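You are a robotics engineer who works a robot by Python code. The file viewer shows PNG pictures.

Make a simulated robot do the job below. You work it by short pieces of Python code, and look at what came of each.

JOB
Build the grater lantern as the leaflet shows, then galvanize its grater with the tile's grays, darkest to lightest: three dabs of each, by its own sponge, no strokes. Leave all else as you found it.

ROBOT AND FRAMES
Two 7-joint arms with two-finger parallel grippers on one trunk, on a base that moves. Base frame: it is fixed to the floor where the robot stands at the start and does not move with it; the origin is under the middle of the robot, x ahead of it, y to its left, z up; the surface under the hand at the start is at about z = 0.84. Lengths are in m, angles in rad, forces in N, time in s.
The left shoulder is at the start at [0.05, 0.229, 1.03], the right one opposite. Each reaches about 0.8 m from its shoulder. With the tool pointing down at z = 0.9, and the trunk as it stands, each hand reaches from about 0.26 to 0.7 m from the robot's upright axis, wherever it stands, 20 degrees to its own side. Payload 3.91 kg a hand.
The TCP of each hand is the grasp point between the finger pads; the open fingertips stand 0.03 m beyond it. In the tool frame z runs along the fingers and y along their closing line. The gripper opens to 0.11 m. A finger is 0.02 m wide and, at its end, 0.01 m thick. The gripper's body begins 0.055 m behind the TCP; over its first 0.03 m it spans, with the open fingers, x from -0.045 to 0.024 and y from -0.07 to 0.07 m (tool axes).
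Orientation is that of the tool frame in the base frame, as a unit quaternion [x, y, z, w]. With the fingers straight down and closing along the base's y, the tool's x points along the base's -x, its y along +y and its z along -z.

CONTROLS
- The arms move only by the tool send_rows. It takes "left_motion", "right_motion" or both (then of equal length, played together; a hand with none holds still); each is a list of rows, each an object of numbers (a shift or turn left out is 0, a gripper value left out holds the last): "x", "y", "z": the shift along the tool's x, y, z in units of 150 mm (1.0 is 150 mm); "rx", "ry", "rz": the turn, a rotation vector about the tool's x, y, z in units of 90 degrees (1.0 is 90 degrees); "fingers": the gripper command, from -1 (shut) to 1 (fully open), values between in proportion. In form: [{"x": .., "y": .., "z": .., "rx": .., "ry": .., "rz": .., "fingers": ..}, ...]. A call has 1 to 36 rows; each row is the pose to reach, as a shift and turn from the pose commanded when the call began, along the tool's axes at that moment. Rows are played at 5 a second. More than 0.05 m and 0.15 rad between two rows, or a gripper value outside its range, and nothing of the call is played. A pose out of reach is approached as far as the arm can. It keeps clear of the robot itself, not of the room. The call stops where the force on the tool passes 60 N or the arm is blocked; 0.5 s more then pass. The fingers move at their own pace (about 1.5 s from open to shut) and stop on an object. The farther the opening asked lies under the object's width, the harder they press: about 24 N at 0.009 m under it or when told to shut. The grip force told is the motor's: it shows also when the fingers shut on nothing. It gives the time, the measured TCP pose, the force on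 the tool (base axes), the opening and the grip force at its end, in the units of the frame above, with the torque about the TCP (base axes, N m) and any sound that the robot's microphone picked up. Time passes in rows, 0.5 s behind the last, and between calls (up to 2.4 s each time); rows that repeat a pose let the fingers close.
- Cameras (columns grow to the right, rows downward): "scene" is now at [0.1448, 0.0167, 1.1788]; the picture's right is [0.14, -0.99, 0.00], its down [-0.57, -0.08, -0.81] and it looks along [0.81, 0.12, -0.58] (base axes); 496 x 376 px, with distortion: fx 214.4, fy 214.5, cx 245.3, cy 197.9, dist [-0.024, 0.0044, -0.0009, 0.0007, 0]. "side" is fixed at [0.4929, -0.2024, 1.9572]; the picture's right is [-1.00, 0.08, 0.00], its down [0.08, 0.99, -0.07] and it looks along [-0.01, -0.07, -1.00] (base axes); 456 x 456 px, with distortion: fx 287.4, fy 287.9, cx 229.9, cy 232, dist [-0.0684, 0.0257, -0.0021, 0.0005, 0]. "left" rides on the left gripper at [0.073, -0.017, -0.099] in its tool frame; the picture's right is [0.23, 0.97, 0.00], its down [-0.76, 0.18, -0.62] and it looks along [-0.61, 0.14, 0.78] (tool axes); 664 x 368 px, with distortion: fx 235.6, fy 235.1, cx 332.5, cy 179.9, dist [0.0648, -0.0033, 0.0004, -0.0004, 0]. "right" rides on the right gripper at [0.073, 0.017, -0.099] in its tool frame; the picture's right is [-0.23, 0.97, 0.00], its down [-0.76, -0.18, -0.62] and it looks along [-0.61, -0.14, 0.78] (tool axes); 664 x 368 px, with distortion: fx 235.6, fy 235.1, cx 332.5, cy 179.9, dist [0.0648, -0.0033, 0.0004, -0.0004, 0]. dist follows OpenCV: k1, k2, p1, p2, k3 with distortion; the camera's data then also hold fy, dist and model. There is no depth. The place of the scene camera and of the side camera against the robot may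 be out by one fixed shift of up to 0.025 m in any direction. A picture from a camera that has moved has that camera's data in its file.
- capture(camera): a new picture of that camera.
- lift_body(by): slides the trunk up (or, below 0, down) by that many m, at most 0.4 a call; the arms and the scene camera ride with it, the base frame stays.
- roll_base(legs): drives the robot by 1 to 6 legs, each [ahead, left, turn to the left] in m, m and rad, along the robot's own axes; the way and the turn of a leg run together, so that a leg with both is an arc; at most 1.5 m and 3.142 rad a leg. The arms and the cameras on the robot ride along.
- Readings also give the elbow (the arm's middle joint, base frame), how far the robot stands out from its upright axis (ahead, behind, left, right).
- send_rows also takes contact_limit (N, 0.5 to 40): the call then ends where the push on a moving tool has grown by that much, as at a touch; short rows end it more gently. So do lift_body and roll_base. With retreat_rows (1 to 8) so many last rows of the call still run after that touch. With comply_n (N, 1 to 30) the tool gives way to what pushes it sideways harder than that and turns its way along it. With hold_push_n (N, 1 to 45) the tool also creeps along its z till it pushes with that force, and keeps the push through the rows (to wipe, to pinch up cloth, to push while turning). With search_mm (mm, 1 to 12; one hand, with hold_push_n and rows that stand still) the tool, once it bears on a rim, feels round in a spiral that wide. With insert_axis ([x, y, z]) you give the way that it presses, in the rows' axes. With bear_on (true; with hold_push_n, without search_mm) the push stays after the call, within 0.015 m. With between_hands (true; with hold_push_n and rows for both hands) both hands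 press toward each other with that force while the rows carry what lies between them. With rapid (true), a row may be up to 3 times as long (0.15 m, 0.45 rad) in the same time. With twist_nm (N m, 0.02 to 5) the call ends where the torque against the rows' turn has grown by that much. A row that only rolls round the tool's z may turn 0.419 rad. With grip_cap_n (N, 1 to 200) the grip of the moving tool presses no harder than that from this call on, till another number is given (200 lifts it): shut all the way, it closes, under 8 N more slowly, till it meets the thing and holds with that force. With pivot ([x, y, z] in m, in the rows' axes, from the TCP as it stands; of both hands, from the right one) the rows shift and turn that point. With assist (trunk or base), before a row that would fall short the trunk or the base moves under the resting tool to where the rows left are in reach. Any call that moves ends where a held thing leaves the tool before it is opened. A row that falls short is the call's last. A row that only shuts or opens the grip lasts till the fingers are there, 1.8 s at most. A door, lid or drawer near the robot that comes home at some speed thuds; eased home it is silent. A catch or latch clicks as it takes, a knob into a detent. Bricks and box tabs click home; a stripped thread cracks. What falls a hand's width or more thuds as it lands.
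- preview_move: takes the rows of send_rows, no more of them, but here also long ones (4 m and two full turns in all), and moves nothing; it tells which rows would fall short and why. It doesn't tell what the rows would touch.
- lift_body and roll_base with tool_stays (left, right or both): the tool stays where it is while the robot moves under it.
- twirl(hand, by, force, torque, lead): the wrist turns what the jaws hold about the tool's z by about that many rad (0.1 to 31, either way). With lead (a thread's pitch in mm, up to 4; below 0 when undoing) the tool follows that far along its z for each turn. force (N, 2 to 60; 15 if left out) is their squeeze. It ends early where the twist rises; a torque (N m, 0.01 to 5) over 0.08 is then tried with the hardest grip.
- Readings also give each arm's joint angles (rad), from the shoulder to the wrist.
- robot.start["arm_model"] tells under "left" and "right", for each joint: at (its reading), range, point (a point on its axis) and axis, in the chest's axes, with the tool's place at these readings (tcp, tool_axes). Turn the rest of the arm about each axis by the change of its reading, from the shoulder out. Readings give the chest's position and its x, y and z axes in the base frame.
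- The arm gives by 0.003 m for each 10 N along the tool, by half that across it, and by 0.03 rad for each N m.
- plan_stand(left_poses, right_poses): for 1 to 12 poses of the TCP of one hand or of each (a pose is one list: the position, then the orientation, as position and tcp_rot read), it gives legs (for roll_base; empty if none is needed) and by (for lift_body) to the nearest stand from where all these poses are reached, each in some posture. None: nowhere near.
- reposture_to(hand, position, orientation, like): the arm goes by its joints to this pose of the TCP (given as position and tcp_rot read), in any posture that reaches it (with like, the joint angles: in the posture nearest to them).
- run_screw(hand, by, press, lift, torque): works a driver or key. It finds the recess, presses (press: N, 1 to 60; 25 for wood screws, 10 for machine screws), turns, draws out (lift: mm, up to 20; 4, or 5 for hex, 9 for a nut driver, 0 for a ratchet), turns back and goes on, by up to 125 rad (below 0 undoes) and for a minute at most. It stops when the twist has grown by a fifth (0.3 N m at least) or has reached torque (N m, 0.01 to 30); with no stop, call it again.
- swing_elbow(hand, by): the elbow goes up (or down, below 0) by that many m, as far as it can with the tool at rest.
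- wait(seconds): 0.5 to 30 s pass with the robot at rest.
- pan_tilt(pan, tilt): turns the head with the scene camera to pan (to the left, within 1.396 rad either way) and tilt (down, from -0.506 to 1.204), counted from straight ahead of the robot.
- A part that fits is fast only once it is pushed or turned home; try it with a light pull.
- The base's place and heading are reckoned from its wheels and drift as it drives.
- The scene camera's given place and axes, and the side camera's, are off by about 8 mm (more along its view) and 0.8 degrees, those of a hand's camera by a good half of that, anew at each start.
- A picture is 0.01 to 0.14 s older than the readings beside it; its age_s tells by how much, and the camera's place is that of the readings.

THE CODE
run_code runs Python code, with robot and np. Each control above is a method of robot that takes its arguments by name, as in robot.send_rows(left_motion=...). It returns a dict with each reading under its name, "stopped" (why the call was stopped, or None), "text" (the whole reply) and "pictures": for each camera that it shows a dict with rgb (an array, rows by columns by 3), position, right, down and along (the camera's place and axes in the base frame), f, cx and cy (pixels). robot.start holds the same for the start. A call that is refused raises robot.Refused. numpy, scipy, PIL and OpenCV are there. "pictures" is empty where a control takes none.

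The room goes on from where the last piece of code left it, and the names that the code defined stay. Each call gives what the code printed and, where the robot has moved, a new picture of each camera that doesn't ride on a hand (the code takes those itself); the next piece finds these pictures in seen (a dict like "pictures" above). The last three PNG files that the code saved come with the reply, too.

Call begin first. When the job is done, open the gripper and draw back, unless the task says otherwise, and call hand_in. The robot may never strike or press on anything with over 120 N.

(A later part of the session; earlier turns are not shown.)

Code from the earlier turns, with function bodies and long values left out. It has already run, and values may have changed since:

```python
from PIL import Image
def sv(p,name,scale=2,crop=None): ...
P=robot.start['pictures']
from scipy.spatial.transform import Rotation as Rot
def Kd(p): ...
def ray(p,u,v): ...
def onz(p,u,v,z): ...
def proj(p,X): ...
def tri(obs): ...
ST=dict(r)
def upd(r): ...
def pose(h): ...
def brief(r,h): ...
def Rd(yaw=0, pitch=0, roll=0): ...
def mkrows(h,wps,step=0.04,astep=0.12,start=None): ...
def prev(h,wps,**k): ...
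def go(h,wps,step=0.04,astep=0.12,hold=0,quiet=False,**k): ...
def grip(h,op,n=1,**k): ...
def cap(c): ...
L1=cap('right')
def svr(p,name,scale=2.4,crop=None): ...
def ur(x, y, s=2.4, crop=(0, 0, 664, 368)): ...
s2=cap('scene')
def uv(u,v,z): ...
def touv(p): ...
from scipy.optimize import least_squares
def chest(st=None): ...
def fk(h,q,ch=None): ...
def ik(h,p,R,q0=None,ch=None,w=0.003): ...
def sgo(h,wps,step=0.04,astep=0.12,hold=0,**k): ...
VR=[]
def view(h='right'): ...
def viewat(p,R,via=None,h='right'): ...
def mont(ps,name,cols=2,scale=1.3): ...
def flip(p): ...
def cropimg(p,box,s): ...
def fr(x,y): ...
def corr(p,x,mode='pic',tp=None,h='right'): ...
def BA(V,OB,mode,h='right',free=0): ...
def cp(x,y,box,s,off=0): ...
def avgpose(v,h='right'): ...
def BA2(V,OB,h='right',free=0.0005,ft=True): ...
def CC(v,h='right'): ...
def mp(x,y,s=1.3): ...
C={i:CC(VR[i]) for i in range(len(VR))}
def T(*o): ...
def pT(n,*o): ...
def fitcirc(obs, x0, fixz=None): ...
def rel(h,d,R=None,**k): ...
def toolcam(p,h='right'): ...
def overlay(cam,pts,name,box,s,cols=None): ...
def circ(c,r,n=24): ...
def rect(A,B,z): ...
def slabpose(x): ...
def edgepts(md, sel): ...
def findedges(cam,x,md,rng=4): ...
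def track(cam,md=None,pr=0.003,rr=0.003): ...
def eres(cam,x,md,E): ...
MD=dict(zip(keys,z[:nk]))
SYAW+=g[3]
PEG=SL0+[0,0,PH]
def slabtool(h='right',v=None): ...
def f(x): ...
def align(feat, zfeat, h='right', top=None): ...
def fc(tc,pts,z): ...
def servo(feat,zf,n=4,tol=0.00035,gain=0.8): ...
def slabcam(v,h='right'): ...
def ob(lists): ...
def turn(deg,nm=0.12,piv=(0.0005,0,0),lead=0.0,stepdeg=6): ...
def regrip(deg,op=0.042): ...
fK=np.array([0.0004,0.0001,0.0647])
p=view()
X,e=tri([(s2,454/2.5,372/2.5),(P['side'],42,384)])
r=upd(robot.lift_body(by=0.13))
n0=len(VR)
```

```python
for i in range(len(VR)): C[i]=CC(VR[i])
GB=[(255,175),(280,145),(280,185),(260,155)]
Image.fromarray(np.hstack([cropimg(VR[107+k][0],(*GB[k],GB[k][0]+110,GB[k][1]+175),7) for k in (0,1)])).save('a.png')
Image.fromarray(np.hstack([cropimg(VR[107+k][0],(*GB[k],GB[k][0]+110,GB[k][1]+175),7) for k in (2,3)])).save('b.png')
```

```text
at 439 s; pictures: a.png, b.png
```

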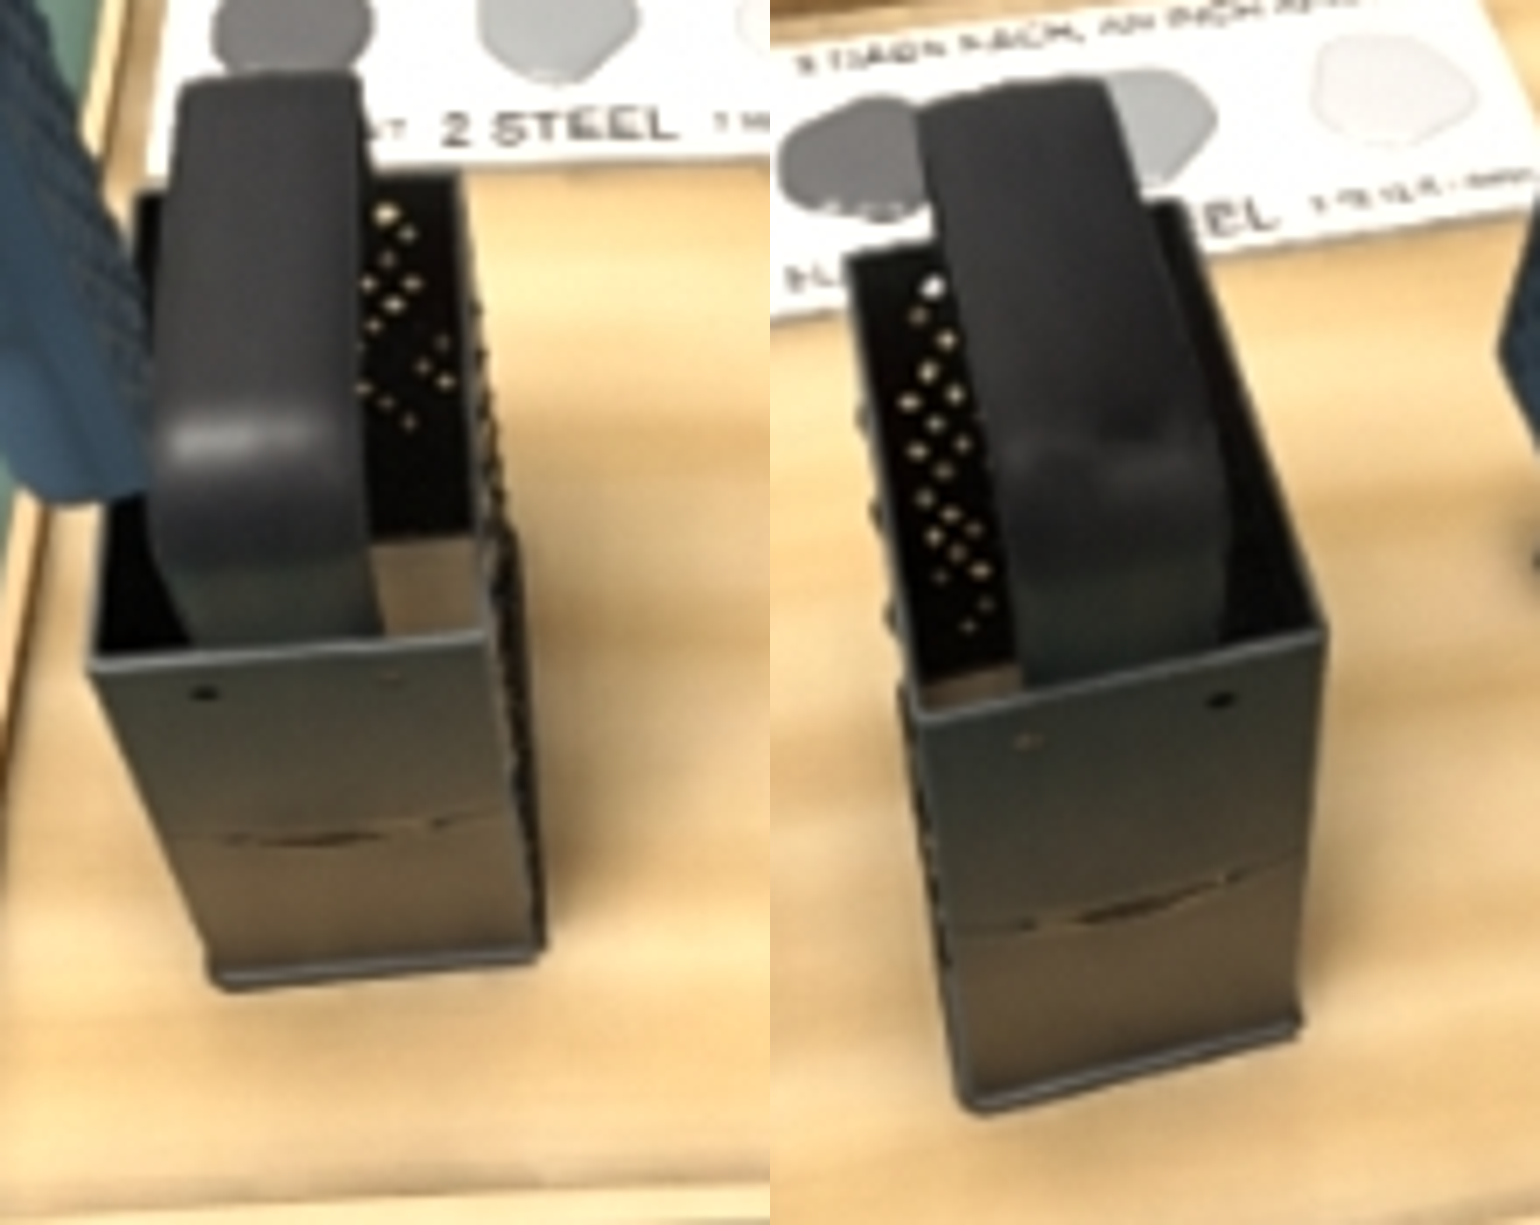

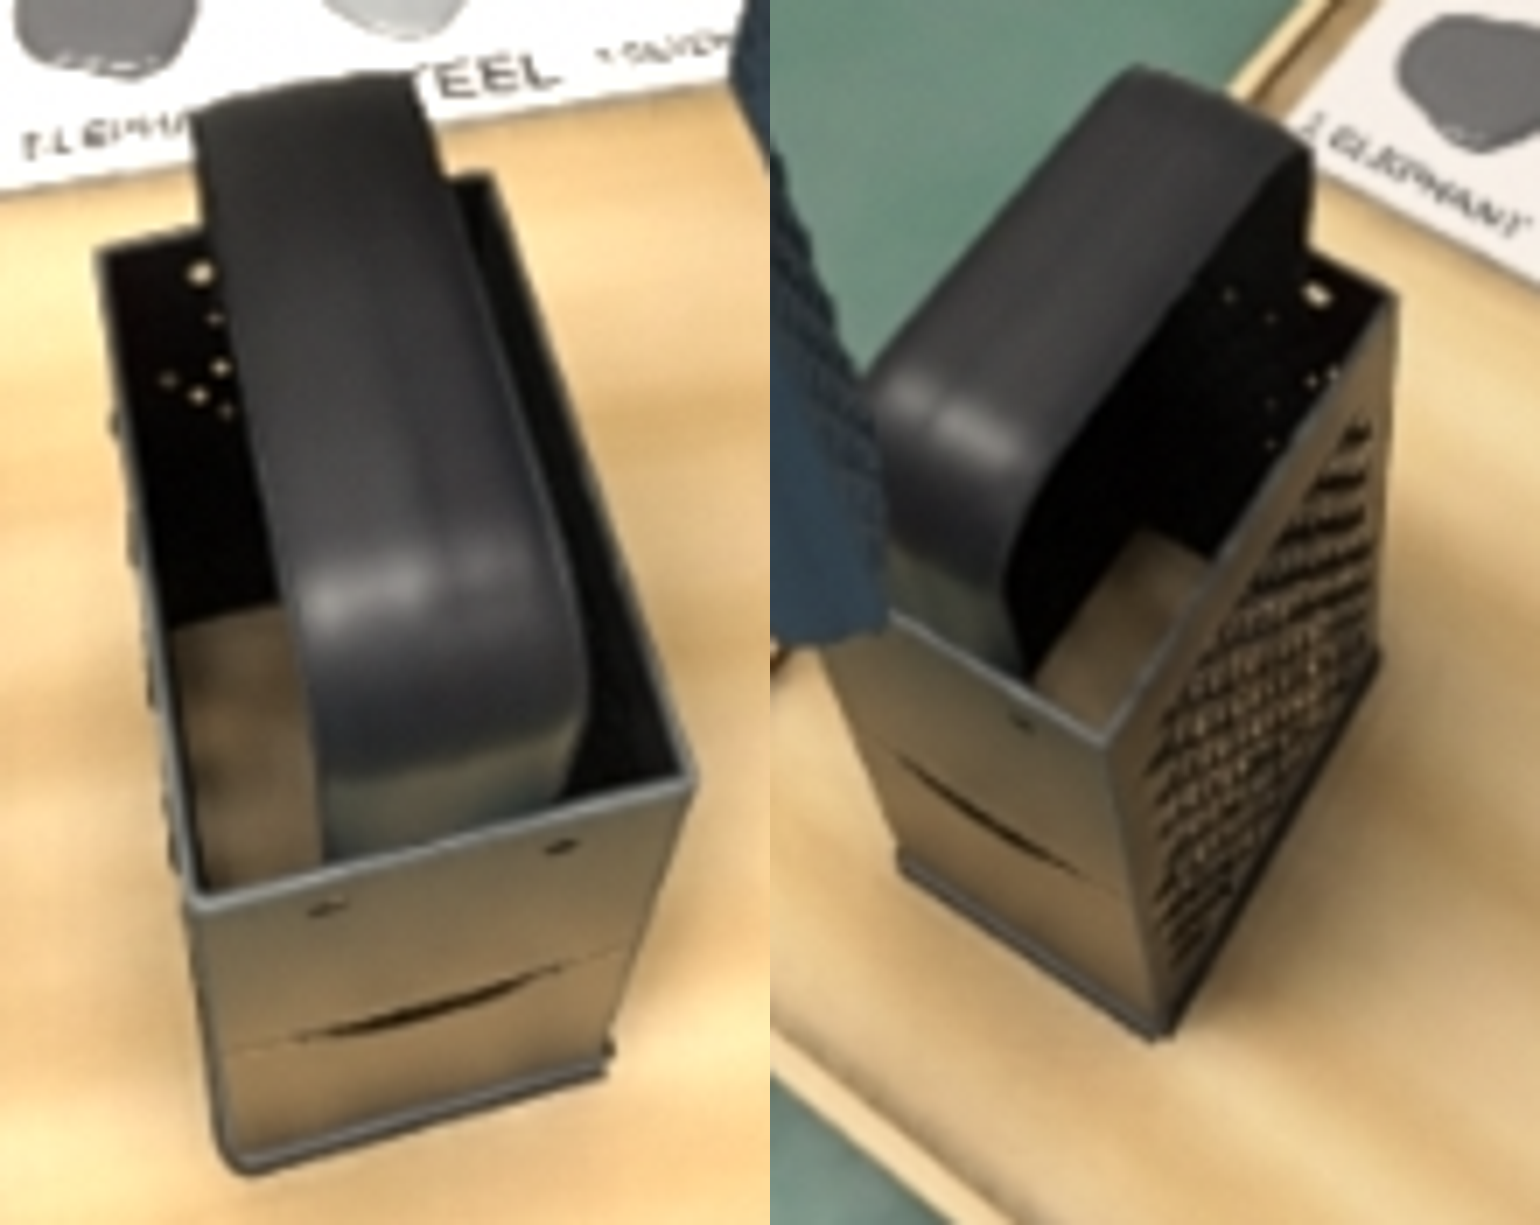

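```python
GO=[(0,{'t0':(88,667),'t1':(135,182),'t2':(462,170),'t3':(490,635),'b0':(210,990),'b3':(548,960)}),
(1,{'t0':(918,718),'t1':(843,257),'t2':(1185,198),'t3':(1328,630),'b0':(962,1115),'b3':(1308,1030)}),
(2,{'t0':(192,908),'t1':(93,247),'t2':(490,168),'t3':(698,778),'b0':(225,1180),'b3':(615,1070)}),
(3,{'t2':(1400,293),'t3':(1105,747),'b0':(895,868),'b3':(1165,1047),'b2':(1385,665)})]
def gmodel(x):
    R=Rot.from_euler('z',x[2]); c=np.array([x[0],x[1],0])
    return {'t':R.apply(rect(x[3],x[4],x[5]))+c,'b':R.apply(rect(x[6],x[7],0.8475))+c}
def f(x):
    M=gmodel(x); D=x[8:].reshape(4,3); res=[]
    for k,d in GO:
        for n,q in d.items(): res+=list((proj(C[107+k],M[n[0]][int(n[1])]+D[k])[0]-cp(*q,GB[k],7,770*(k%2)))/0.4)
    return np.r_[res,D.ravel()/0.0007]
g0=uv(0.711,0.242,0)
s=least_squares(f,np.r_[g0[:2],0.026,0.038,0.026,0.997,0.044,0.033,np.zeros(12)],x_scale=0.001); GX=s.x[:8]; print(GX,np.degrees(GX[2]),touv(np.r_[GX[:2],0]),np.std(s.fun),s.x[8:])
# handle: top surface edges
Rg=Rot.from_euler('z',GX[2]); gc=np.r_[GX[:2],0]
for z_ in (1.025,1.03,1.035):
    print(z_,[Rg.inv().apply(onz(C[107+k],*cp(*q,GB[k],7,770*(k%2)),z_)-gc)[1].round(4) for k,q in [(0,(168,220)),(0,(362,220)),(1,(948,260)),(1,(1165,260)),(2,(245,380)),(2,(505,340)),(3,(1000,225)),(3,(1160,305))]])
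pS=uv(0.64,0.15,1.17)
q,e=ik('right',pS,Rd(10,0),q0=[1.7,0.8,-1.4,1.8,-1.2,1.6,-2.0]); print(q,e)
q0=np.array(ST['right_joint angles'])
```

```text
[0.7479 0.0634 0.0255 0.037  0.0255 1.0016 0.0441 0.033 ] 1.46203344544734 [0.7104 0.2424 0.    ] 0.806449169267336 [-0.0008 -0.0002  0.0003  0.0007  0.0004 -0.0008 -0.0001 -0.      0.0003  0.0002 -0.0002  0.0002]
1.025 [np.float64(0.015), np.float64(-0.0115), np.float64(0.0126), np.float64(-0.0142), np.float64(0.0116), np.float64(-0.0154), np.float64(0.0179), np.float64(-0.0062)]
1.03 [np.float64(0.0139), np.float64(-0.0118), np.float64(0.0128), np.float64(-0.0131), np.float64(0.0118), np.float64(-0.0143), np.float64(0.0154), np.float64(-0.008)]
1.035 [np.float64(0.0128), np.float64(-0.0122), np.float64(0.0131), np.float64(-0.012), np.float64(0.012), np.float64(-0.0132), np.float64(0.0129), np.float64(-0.0098)]
[ 1.7748  1.1034 -1.4308  2.0581 -1.3335  1.8092 -1.9734] 2.0516795343051077e-05
at 439 s; pictures: none, as the robot has not moved
```

```python
sgo('right',[(pS,Rd(10,0))])
q0=np.array(ST['right_joint angles'])
for s_ in np.linspace(0,1,7):
    a,b,pts=fk('right',q0+(q-q0)*s_); print(touv(a),touv(pts[3]))
r=upd(robot.reposture_to(hand='right',position=pS.tolist(),orientation=Rd(10,0).as_quat().tolist(),like=q.tolist())); brief(r,'right'); print(r['right_joint angles'],r['chest position'])
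RG=Rd(np.degrees(GX[2]),0); RP=Rd(np.degrees(SYAW)-90,0)
prev('right',[([*GX[:2],1.1],RG),([*GX[:2],1.048],RG),([*GX[:2],1.2],RG),(uv(0.72,-0.05,1.245),Rd(-55,0)),([*PEG[:2],1.245],RP),([*PEG[:2],1.08],RP)],step=0.05,astep=0.15)
```

```text
t=440.8 stop=None pos=[0.6573, -0.008, 1.1701] q=[-0.086, 0.996, 0.0, 0.001] F=[0.3, 0.2, 0.6] T=[0.03, -0.02, 0.02] op=0.0702 g=0.1 right joints allow a turn about the tool's z of: [5.411, -0.873] stops so far: 1
[0.6397 0.1511 1.1694] [ 0.5818 -0.1408  1.4014]
[0.6726 0.0714 1.1862] [ 0.54   -0.2097  1.3819]
[0.677  0.028  1.1744] [ 0.519  -0.2512  1.3308]
[0.6706 0.0324 1.1516] [ 0.5268 -0.2582  1.2733]
[0.6601 0.0713 1.1396] [ 0.5587 -0.2334  1.2362]
[0.6477 0.1183 1.146 ] [ 0.5987 -0.1887  1.2381]
[0.6404 0.1502 1.168 ] [ 0.6257 -0.1405  1.2826]
t=445.7 stop=None pos=[0.6569, -0.0103, 1.1699] q=[-0.086, 0.996, 0.001, -0.001] F=[0.0, 0.1, -0.2] T=[-0.01, 0.02, 0.0] op=0.0702 g=0.0 stops so far: 1
[1.679, 1.103, -1.33, 2.066, -1.361, 1.84, -1.962] [0.2105, 0.1081, 1.2536]
27 right hand would fall short: row 16, 17, 18, 19, 20, 21, 22, 23, 24, 25, 26, 27 (row 16: joint 1, 6 at its end (1 is at the shoulder); short by 0.006 m and 0.017 rad; another posture of the arm reaches the last pose; with assist the robot looks for a place from which the rows are in reach)
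at 446 s; pictures: scene, side
```

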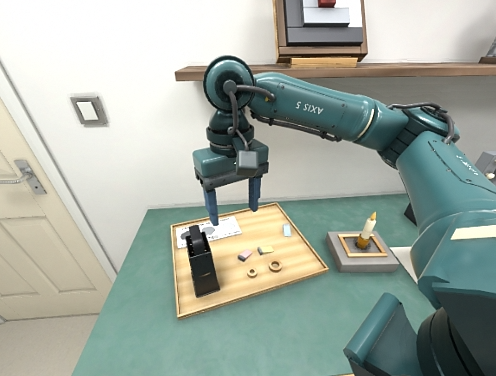

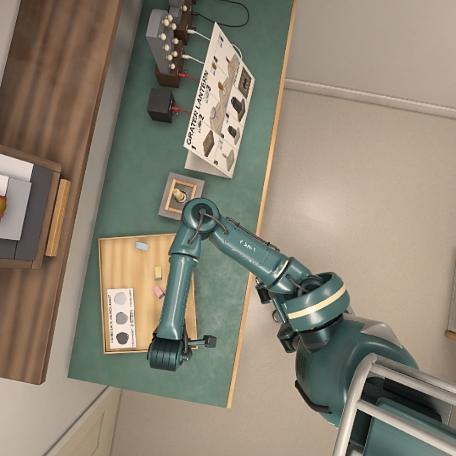

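```python
print(ST['trunk travel left (down, up)'])
sgo('right',[([*GX[:2],1.10],RG)])
r=upd(robot.lift_body(by=0.022)); brief(r,'right'); print(ST['chest position'],ST['right_joint angles'])
prev('right',[([*GX[:2],1.048],RG),([*GX[:2],1.12],RG),(uv(0.72,0.05,1.12),Rd(-50,0)),(uv(0.73,-0.14,1.12),RP),(uv(0.73,-0.14,1.24),RP),([*PEG[:2],1.24],RP),([*PEG[:2],1.08],RP)],step=0.05,astep=0.15)
```

```text
[-0.469, 0.034]
t=446.9 stop=None pos=[0.7493, 0.0653, 1.0993] q=[-0.012, 1.0, -0.001, 0.001] F=[-0.2, 0.2, -0.5] T=[-0.03, 0.02, -0.01] op=0.0702 g=0.0 right joints allow a turn about the tool's z of: [4.887, -1.047] stops so far: 1
t=447.7 stop=None pos=[0.7492, 0.0638, 1.12] q=[-0.014, 1.0, -0.001, 0.003] F=[0.5, 0.0, 0.0] T=[0.0, 0.01, 0.01] op=0.0702 g=0.1 stops so far: 1
[0.2104, 0.1073, 1.2756] [1.559, 0.806, -1.445, 1.665, -1.573, 1.688, -1.957]
27 every row is in reach
at 448 s; pictures: scene, side
```

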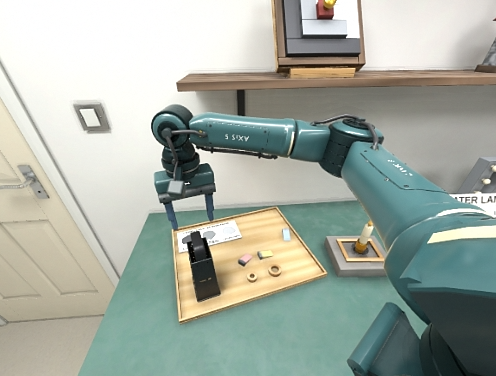

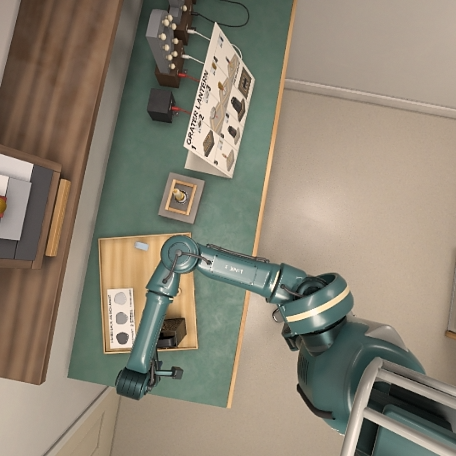

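```python
grip('right',0.045,n=3)
sgo('right',[([*GX[:2],1.08],RG),([*GX[:2],1.046],RG)],step=0.008,contact_limit=3)
p=view(); M=gmodel(GX)
def edges(P_,n=8): return np.concatenate([[a+(b-a)*t for t in np.linspace(0,1,n,endpoint=False)] for a,b in zip(P_,np.roll(P_,-1,0))])
overlay(CC(VR[-1]),[edges(M['t']),edges(M['b'])],'a.png',(250,130,430,368),5);
```

```text
t=449.1 stop=None pos=[0.748, 0.0649, 1.1223] q=[-0.014, 1.0, -0.001, 0.003] F=[0.1, 0.4, 1.0] T=[0.0, 0.02, -0.01] op=0.0448 g=0.2 right joints allow a turn about the tool's z of: [4.887, -1.047] stops so far: 1
t=452.6 stop=None pos=[0.7477, 0.0633, 1.0457] q=[-0.013, 1.0, 0.001, -0.002] F=[0.4, 1.2, 0.4] T=[0.0, 0.04, 0.01] op=0.0448 g=0.1 right joints allow a turn about the tool's z of: [4.887, -1.047] stops so far: 1
at 453 s; pictures: scene, side, a.png
```

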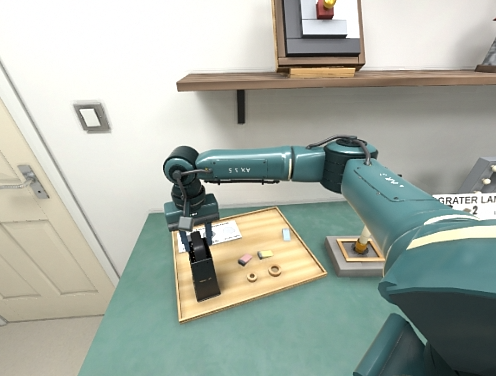

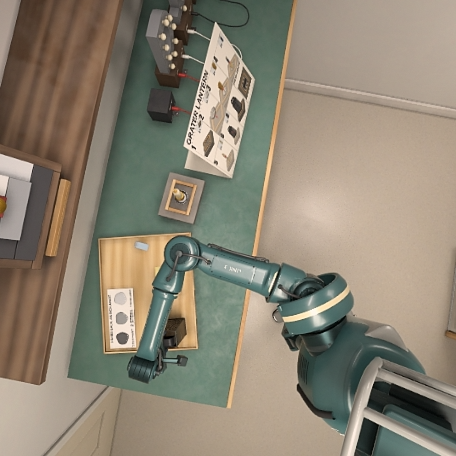

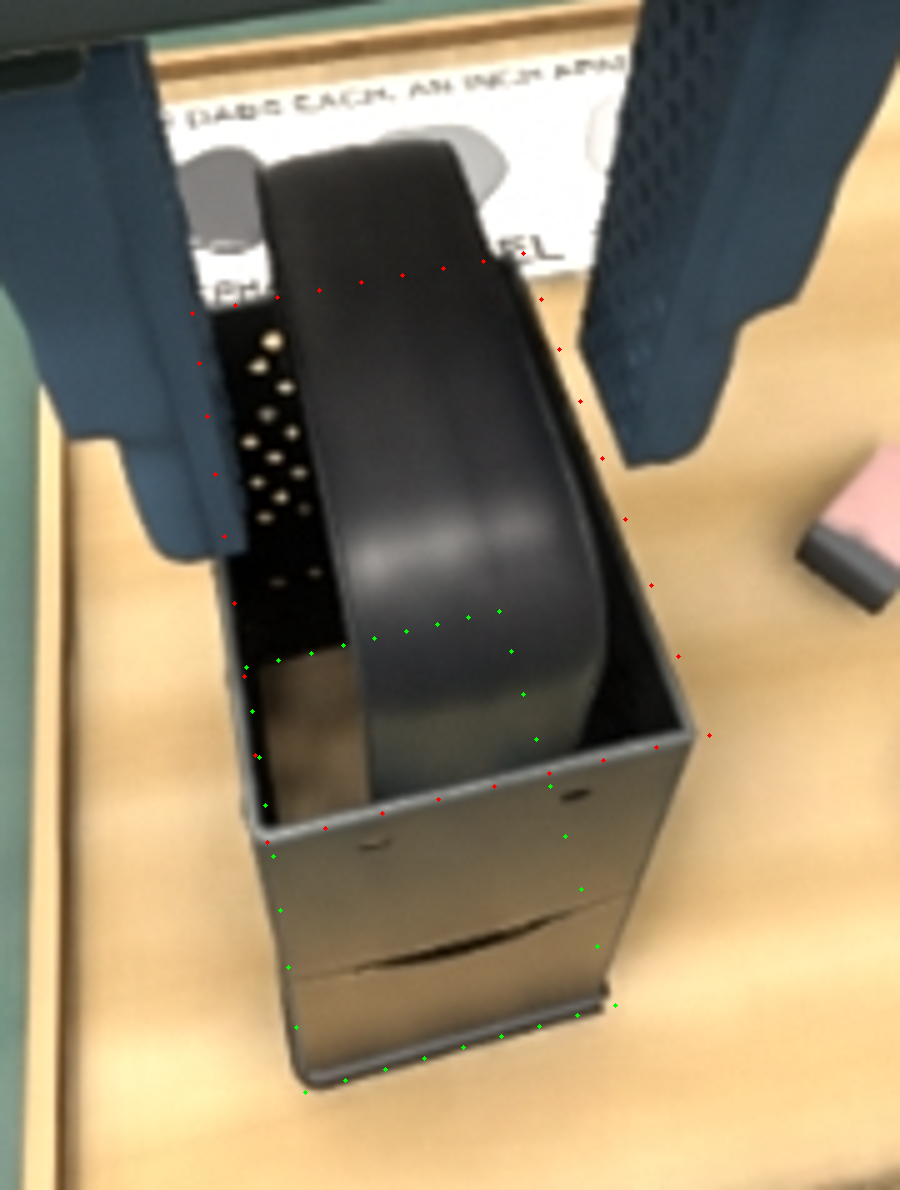

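```python
rel('right',pose('right')[1].apply([0,0.0013,0]),hold=1)
grip('right',0.0,n=3,grip_cap_n=24)
p=view(); brief(ST,'right'); pG0=p; zG0=pose('right')[0][2]; F0=np.array(robot.wait(seconds=2)['right_wrist_force'])
rel('right',[0,0,0.03],step=0.004)
p=view(); pG1=p; F1=np.array(robot.wait(seconds=2)['right_wrist_force']); print(F0,F1)
Image.fromarray(np.hstack([cropimg(x,(280,140,410,368),6) for x in (pG0,pG1)])).save('a.png')
```

```text
t=453.7 stop=None pos=[0.7471, 0.0638, 1.0451] q=[-0.013, 1.0, 0.001, -0.002] F=[-0.2, 0.4, -0.4] T=[0.01, -0.04, 0.0] op=0.0448 g=0.1 right joints allow a turn about the tool's z of: [4.887, -1.047] stops so far: 1
t=454.9 stop=None pos=[0.7471, 0.0638, 1.0451] q=[-0.013, 1.0, 0.001, -0.002] F=[-0.2, 0.1, 0.1] T=[-0.05, 0.02, -0.03] op=0.0232 g=24.0 right joints allow a turn about the tool's z of: [4.887, -1.047] stops so far: 1
t=455.4 stop=None pos=[0.7471, 0.0638, 1.0451] q=[-0.013, 1.0, 0.001, -0.002] F=[-0.7, 0.5, 1.6] T=[-0.01, 0.0, 0.01] op=0.0232 g=23.7 stops so far: 1
t=459.4 stop=None pos=[0.747, 0.0631, 1.0741] q=[-0.013, 1.0, 0.001, -0.002] F=[0.1, 0.4, -0.7] T=[0.04, 0.02, 0.0] op=0.0232 g=23.4 right joints allow a turn about the tool's z of: [4.887, -1.047] stops so far: 1
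[-0.7  0.8 -0.1] [ 0.1 -0.2 -1.6]
at 462 s; pictures: scene, side, a.png
```

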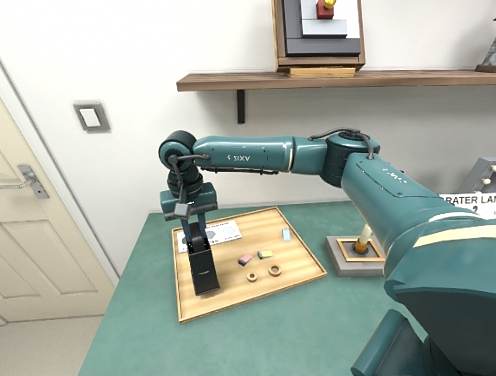

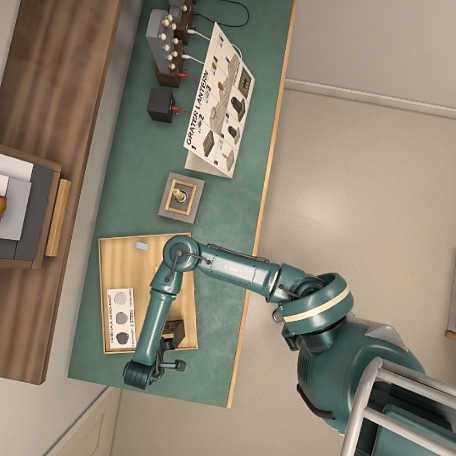

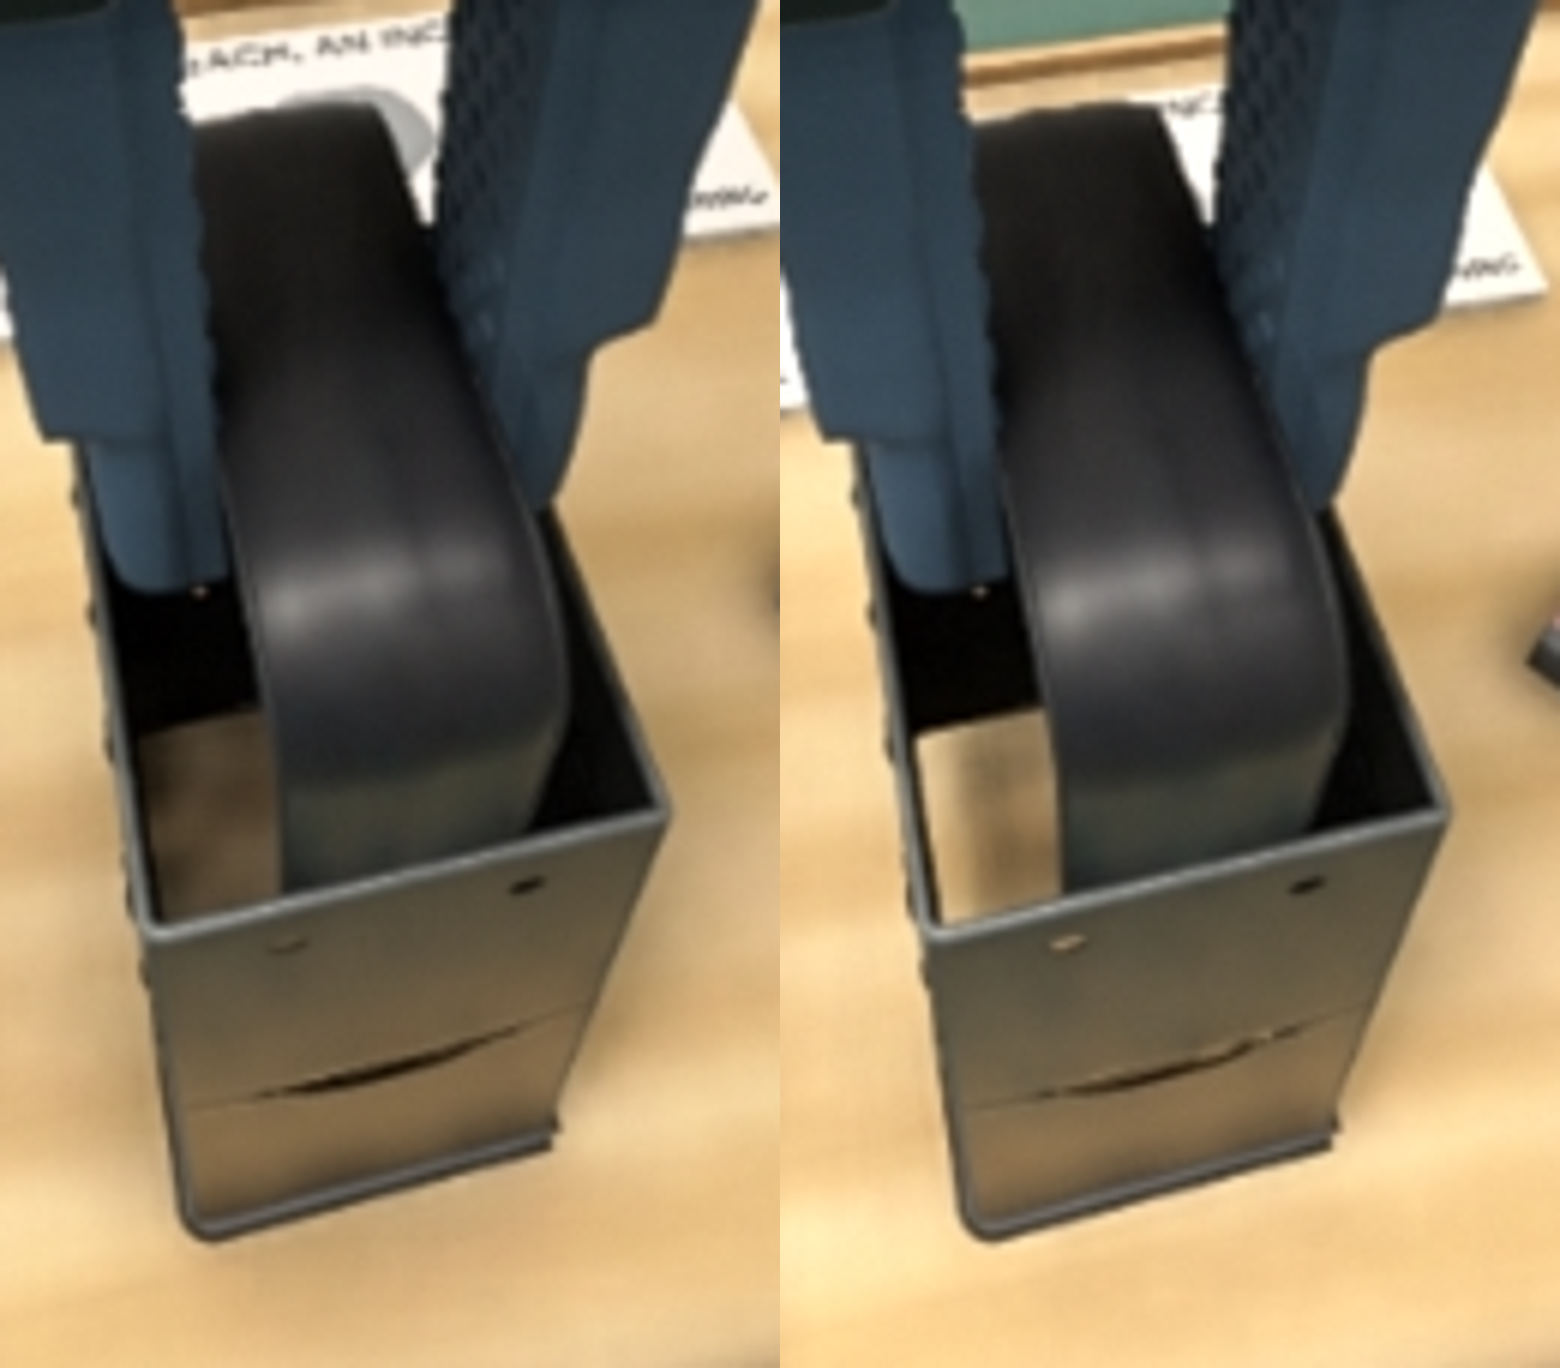

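```python
tc=toolcam(pG1); bx=(280,140)
a=onz(tc,*cp(966,1250,bx,6,780),0.1976); b=onz(tc,*cp(1340,1147,bx,6,780),0.1976); print(a,b)
a2=onz(tc,*cp(926,940,bx,6,780),0.0435); b2=onz(tc,*cp(1452,815,bx,6,780),0.0435); print(a2,b2)
print('far inner edge',onz(tc,*cp(920,735,bx,6,780),0.199),onz(tc,*cp(1040,706,bx,6,780),0.199))
sgo('right',[([*GX[:2],1.12],RG),(uv(0.72,0.05,1.12),Rd(-50,0)),(uv(0.73,-0.13,1.12),RP)],step=0.02,astep=0.08)
sgo('right',[(uv(0.73,-0.13,1.24),RP)],step=0.015); print(ST['right_joint angles'],touv(np.array(ST['right_elbow'])))
p=view(); svr(p,'a.png',4,(200,0,460,240))
```

```text
[0.0433 0.033  0.1976] [ 0.0435 -0.0331  0.1976]
[0.0363 0.0252 0.0435] [ 0.0365 -0.0252  0.0435]
far inner edge [-0.0454  0.0278  0.199 ] [-0.0458  0.0019  0.199 ]
t=468.0 stop=None pos=[0.6778, -0.3022, 1.1218] q=[0.817, 0.576, 0.001, 0.001] F=[0.2, 1.0, -1.3] T=[0.04, -0.02, -0.02] op=0.0227 g=24.0 right joints allow a turn about the tool's z of: [3.84, -2.094] stops so far: 1
t=470.2 stop=None pos=[0.6776, -0.3027, 1.2395] q=[0.817, 0.577, -0.002, 0.0] F=[-0.5, -0.3, -1.2] T=[0.0, 0.05, 0.02] op=0.0227 g=24.1 right joints allow a turn about the tool's z of: [3.84, -2.094] stops so far: 1
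[1.15, 1.717, -0.695, 1.703, -1.442, 2.018, -0.834] [ 0.5003 -0.2752  1.2989]
at 471 s; pictures: scene, side, a.png
```

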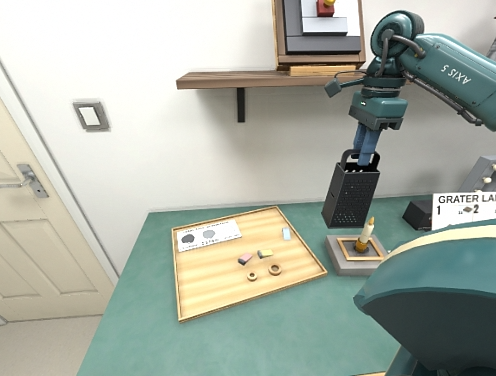

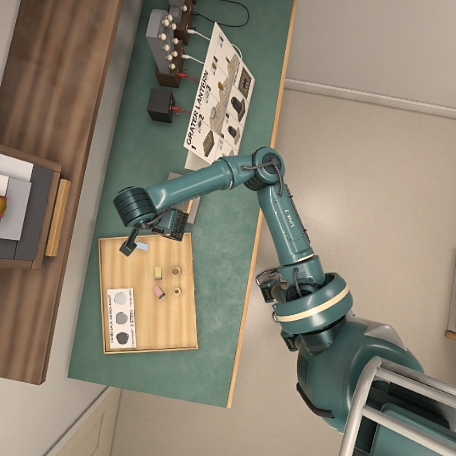

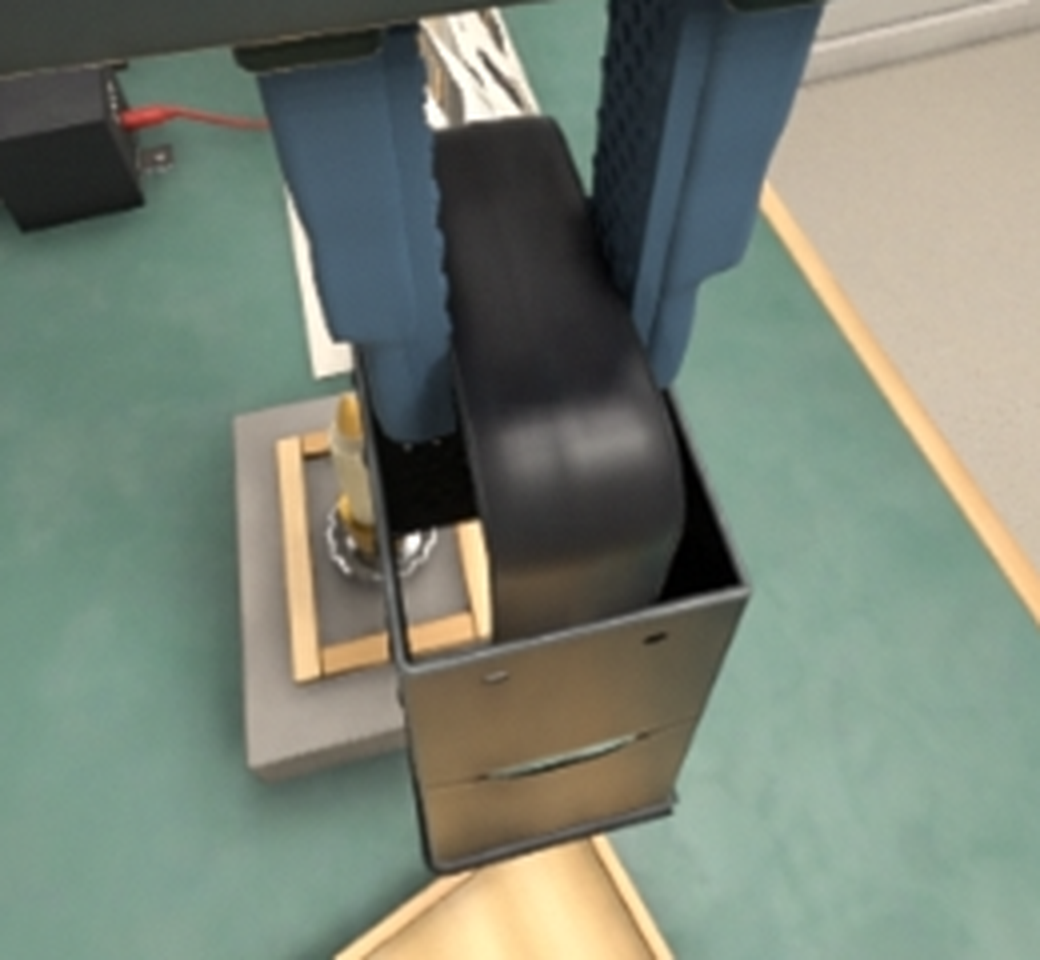

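```python
fG=np.array([-0.001,0.0,0.199])
sgo('right',[([*PEG[:2],1.24],RP)],step=0.015)
p=view(); A=cropimg(p,(250,130,430,368),4)
sgo('right',[([*PEG[:2],1.15],RP)],step=0.005,contact_limit=2.5)
sgo('right',[([*PEG[:2],1.102],RP)],step=0.004,contact_limit=2.5)
view(); align(fG,0.02); o,R,t,Rt=slabtool()
B=overlay(CC(VR[-1]),[edges(R.apply(rect(MD['Ai'],MD['Bi'],MD['hf']))+o),edges(Rt.apply(rect(0.044,0.033,0)+fG)+t)],None,(250,130,430,368),4)
Image.fromarray(np.hstack([A,B])).save('a.png'); print((R.inv()*Rt).as_euler('zyx',degrees=True))
```

```text
t=472.6 stop=None pos=[0.6765, -0.4218, 1.241] q=[0.817, 0.577, -0.001, 0.0] F=[0.1, -0.3, -1.2] T=[-0.02, 0.0, -0.01] op=0.0227 g=24.3 right joints allow a turn about the tool's z of: [4.887, -1.745] stops so far: 1
t=477.3 stop=None pos=[0.6777, -0.4231, 1.1493] q=[0.816, 0.578, 0.002, -0.001] F=[0.6, 0.4, -1.2] T=[0.02, 0.0, 0.01] op=0.0227 g=23.8 right joints allow a turn about the tool's z of: [5.061, -1.745] stops so far: 1
t=480.2 stop=None pos=[0.676, -0.4214, 1.1022] q=[0.817, 0.576, -0.002, 0.001] F=[-0.9, -0.8, -1.4] T=[0.01, 0.02, -0.03] op=0.0227 g=23.6 right joints allow a turn about the tool's z of: [5.236, -1.745] stops so far: 1
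track [-0.     -0.0002  0.0018  0.0001  0.0001  0.    ] 128 0.18
off [0.0008 0.0008 0.0015]
track [-0.     -0.0002  0.0018  0.0001  0.0001  0.    ] 128 0.18
[-90.007    0.0082 179.7697]
at 481 s; pictures: scene, side, a.png
```

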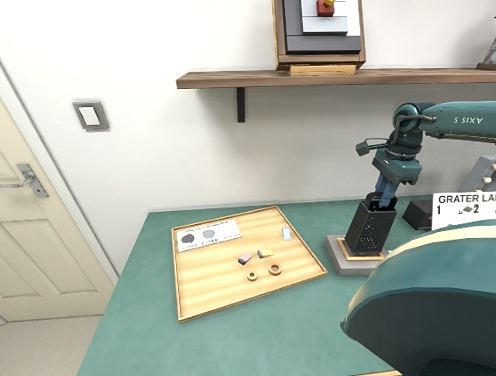

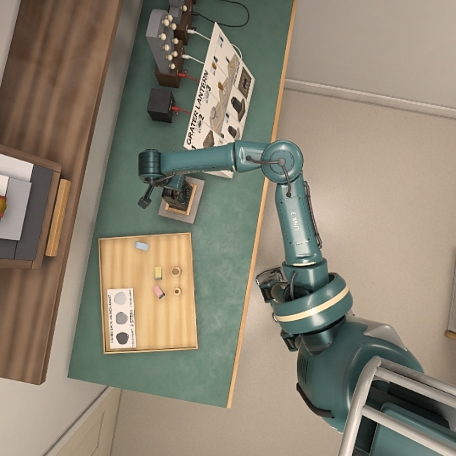

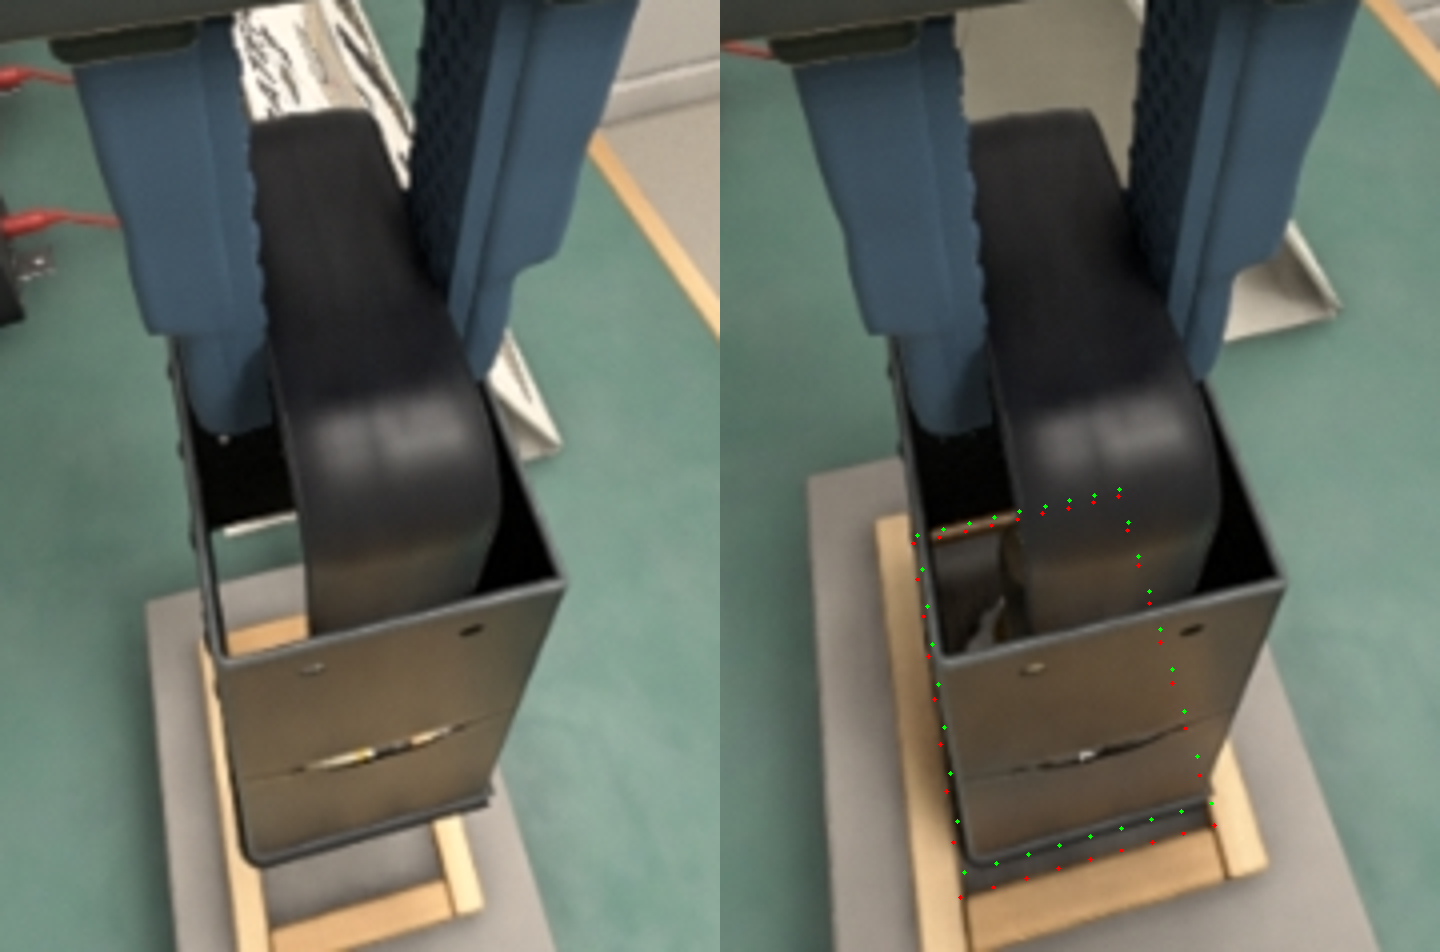

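```python
d=align(fG,0.014); rel('right',d,step=0.003,hold=1)
view(); d=align(fG,0.014); p0,Rt=pose('right')
go('right',[(p0+[d[0]*.6,d[1]*.6,-0.001],Rt),(p0+[d[0]*.6,d[1]*.6,-0.024],Rt)],step=0.001,contact_limit=5)
view(); brief(ST,'right'); align(fG,0); o,R,t,Rt=slabtool(); print('rise from pick',pose('right')[0][2]-zG0)
overlay(CC(VR[-1]),[edges(R.apply(rect(MD['Ai'],MD['Bi'],MD['hf']))+o)],'a.png',(250,130,430,368),5);
```

```text
track [-0.     -0.0002  0.0018  0.0001  0.0001  0.    ] 128 0.18
off [ 0.0008  0.0008 -0.0045]
t=481.4 stop=None pos=[0.6774, -0.4208, 1.0982] q=[0.817, 0.577, -0.001, 0.002] F=[0.2, -0.1, -1.3] T=[0.03, 0.0, 0.02] op=0.0227 g=24.0 right joints allow a turn about the tool's z of: [5.236, -1.745] stops so far: 1
track [-0.0003 -0.0001  0.0018  0.      0.      0.    ] 121 0.29
off [ 0.     -0.0001 -0.0003]
t=487.2 stop=stopped in row 24 (right hand): the force on the tool changed by as much as was asked; the commanded pose now lies on the row's line, as far along as the tool got pos=[0.6758, -0.4209, 1.0801] q=[0.817, 0.577, -0.001, 0.001] F=[0.7, 0.0, 1.0] T=[0.14, 0.01, -0.02] op=0.0227 g=24.1 right joints allow a turn about the tool's z of: [5.411, -1.745] heard: snap stops so far: 1 stopped in row 24 (right hand): the force on the tool changed by as much as was asked; the commanded pose now lies on the row's line, as far along as the tool got
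t=487.7 stop=None pos=[0.6758, -0.4209, 1.0801] q=[0.817, 0.577, -0.001, 0.001] F=[-0.1, -0.5, 0.7] T=[0.06, -0.01, -0.02] op=0.0227 g=24.0 stops so far: 1
track [-0.0015  0.0002  0.0013 -0.0001 -0.0001  0.0001] 118 0.16
off [-0.0003 -0.0001  0.0031]
track [-0.0015  0.0002  0.0013 -0.0001 -0.0001  0.0001] 118 0.16
rise from pick 0.03500000000000014
at 488 s; pictures: scene, side, a.png
```

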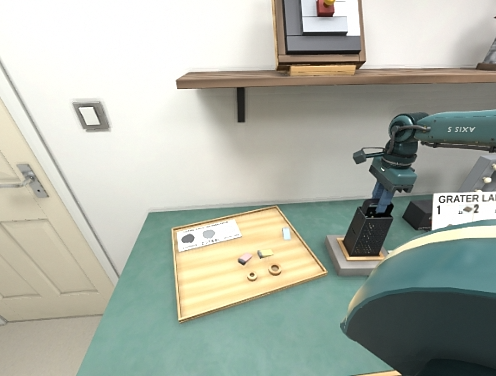

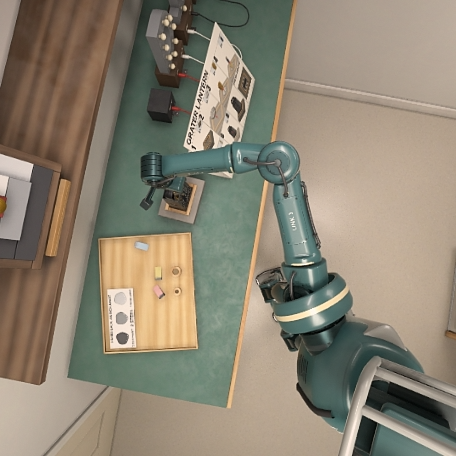

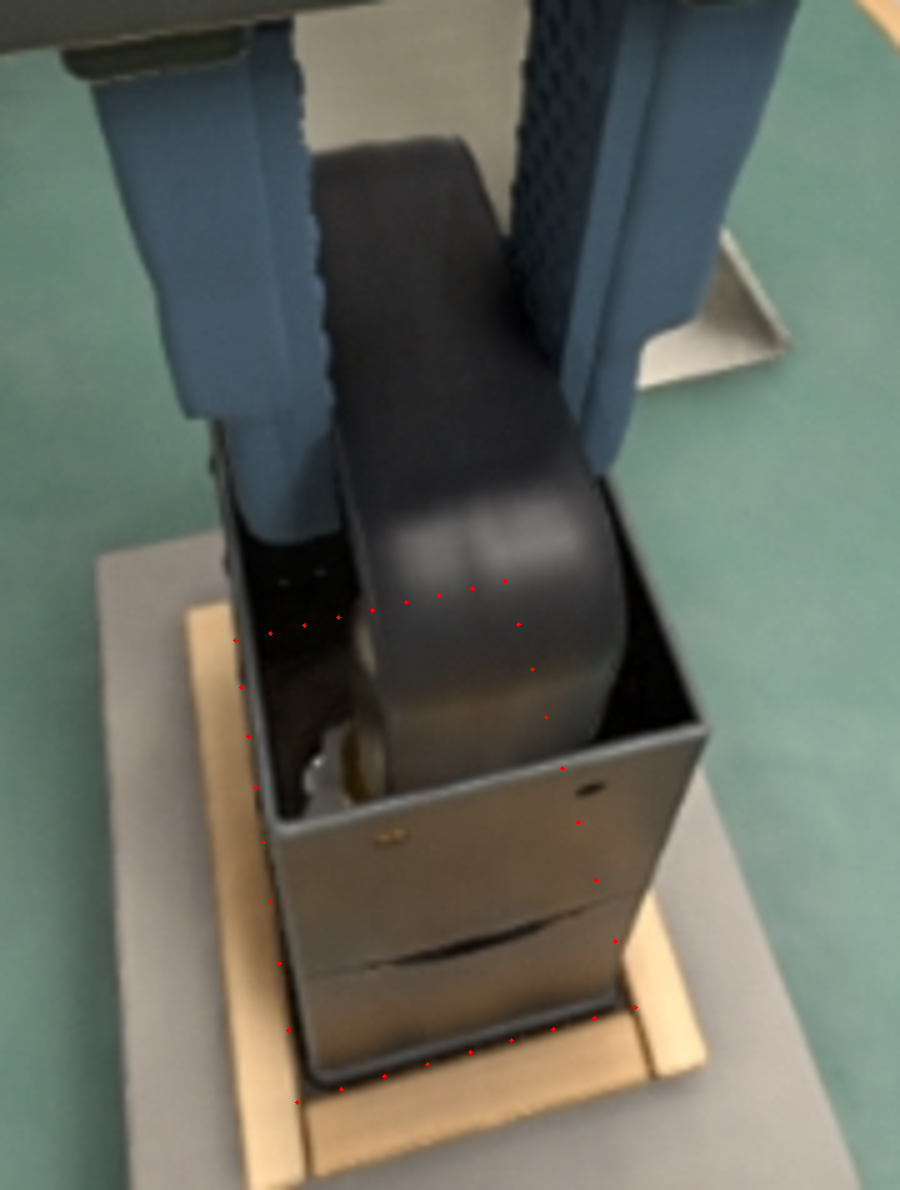

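```python
rel('right',[0,0,-0.002],step=0.0005,hold=2)
view(); brief(ST,'right'); align(fG,0)
rel('right',[0,0,0.005],step=0.0005,hold=2)
view(); brief(ST,'right'); align(fG,0)
```

```text
t=489.2 stop=None pos=[0.6758, -0.4209, 1.0801] q=[0.817, 0.577, -0.001, 0.001] F=[0.9, -0.4, 4.2] T=[0.12, 0.02, 0.0] op=0.0227 g=24.0 right joints allow a turn about the tool's z of: [5.411, -1.745] stops so far: 1
t=489.7 stop=None pos=[0.6758, -0.4209, 1.0801] q=[0.817, 0.577, -0.001, 0.001] F=[0.3, -1.2, 4.8] T=[0.1, 0.05, -0.01] op=0.0227 g=23.9 stops so far: 1
track [-0.0015  0.0002  0.0013  0.      0.     -0.    ] 122 0.16
off [-0.0003 -0.0001  0.0031]
t=492.2 stop=None pos=[0.6758, -0.4209, 1.0801] q=[0.817, 0.577, -0.001, 0.001] F=[-2.3, 0.5, -7.8] T=[0.02, -0.06, -0.03] op=0.0227 g=24.4 right joints allow a turn about the tool's z of: [5.236, -1.745] stops so far: 1
t=492.7 stop=None pos=[0.6758, -0.421, 1.0801] q=[0.817, 0.576, -0.001, 0.001] F=[-1.9, 1.6, -7.8] T=[0.02, -0.05, 0.01] op=0.0227 g=24.0 stops so far: 1
track [-0.0014  0.0002  0.0013 -0.0002 -0.0001 -0.0004] 114 0.17
off [-0.0003 -0.      0.003 ]
at 493 s; pictures: scene, side
```

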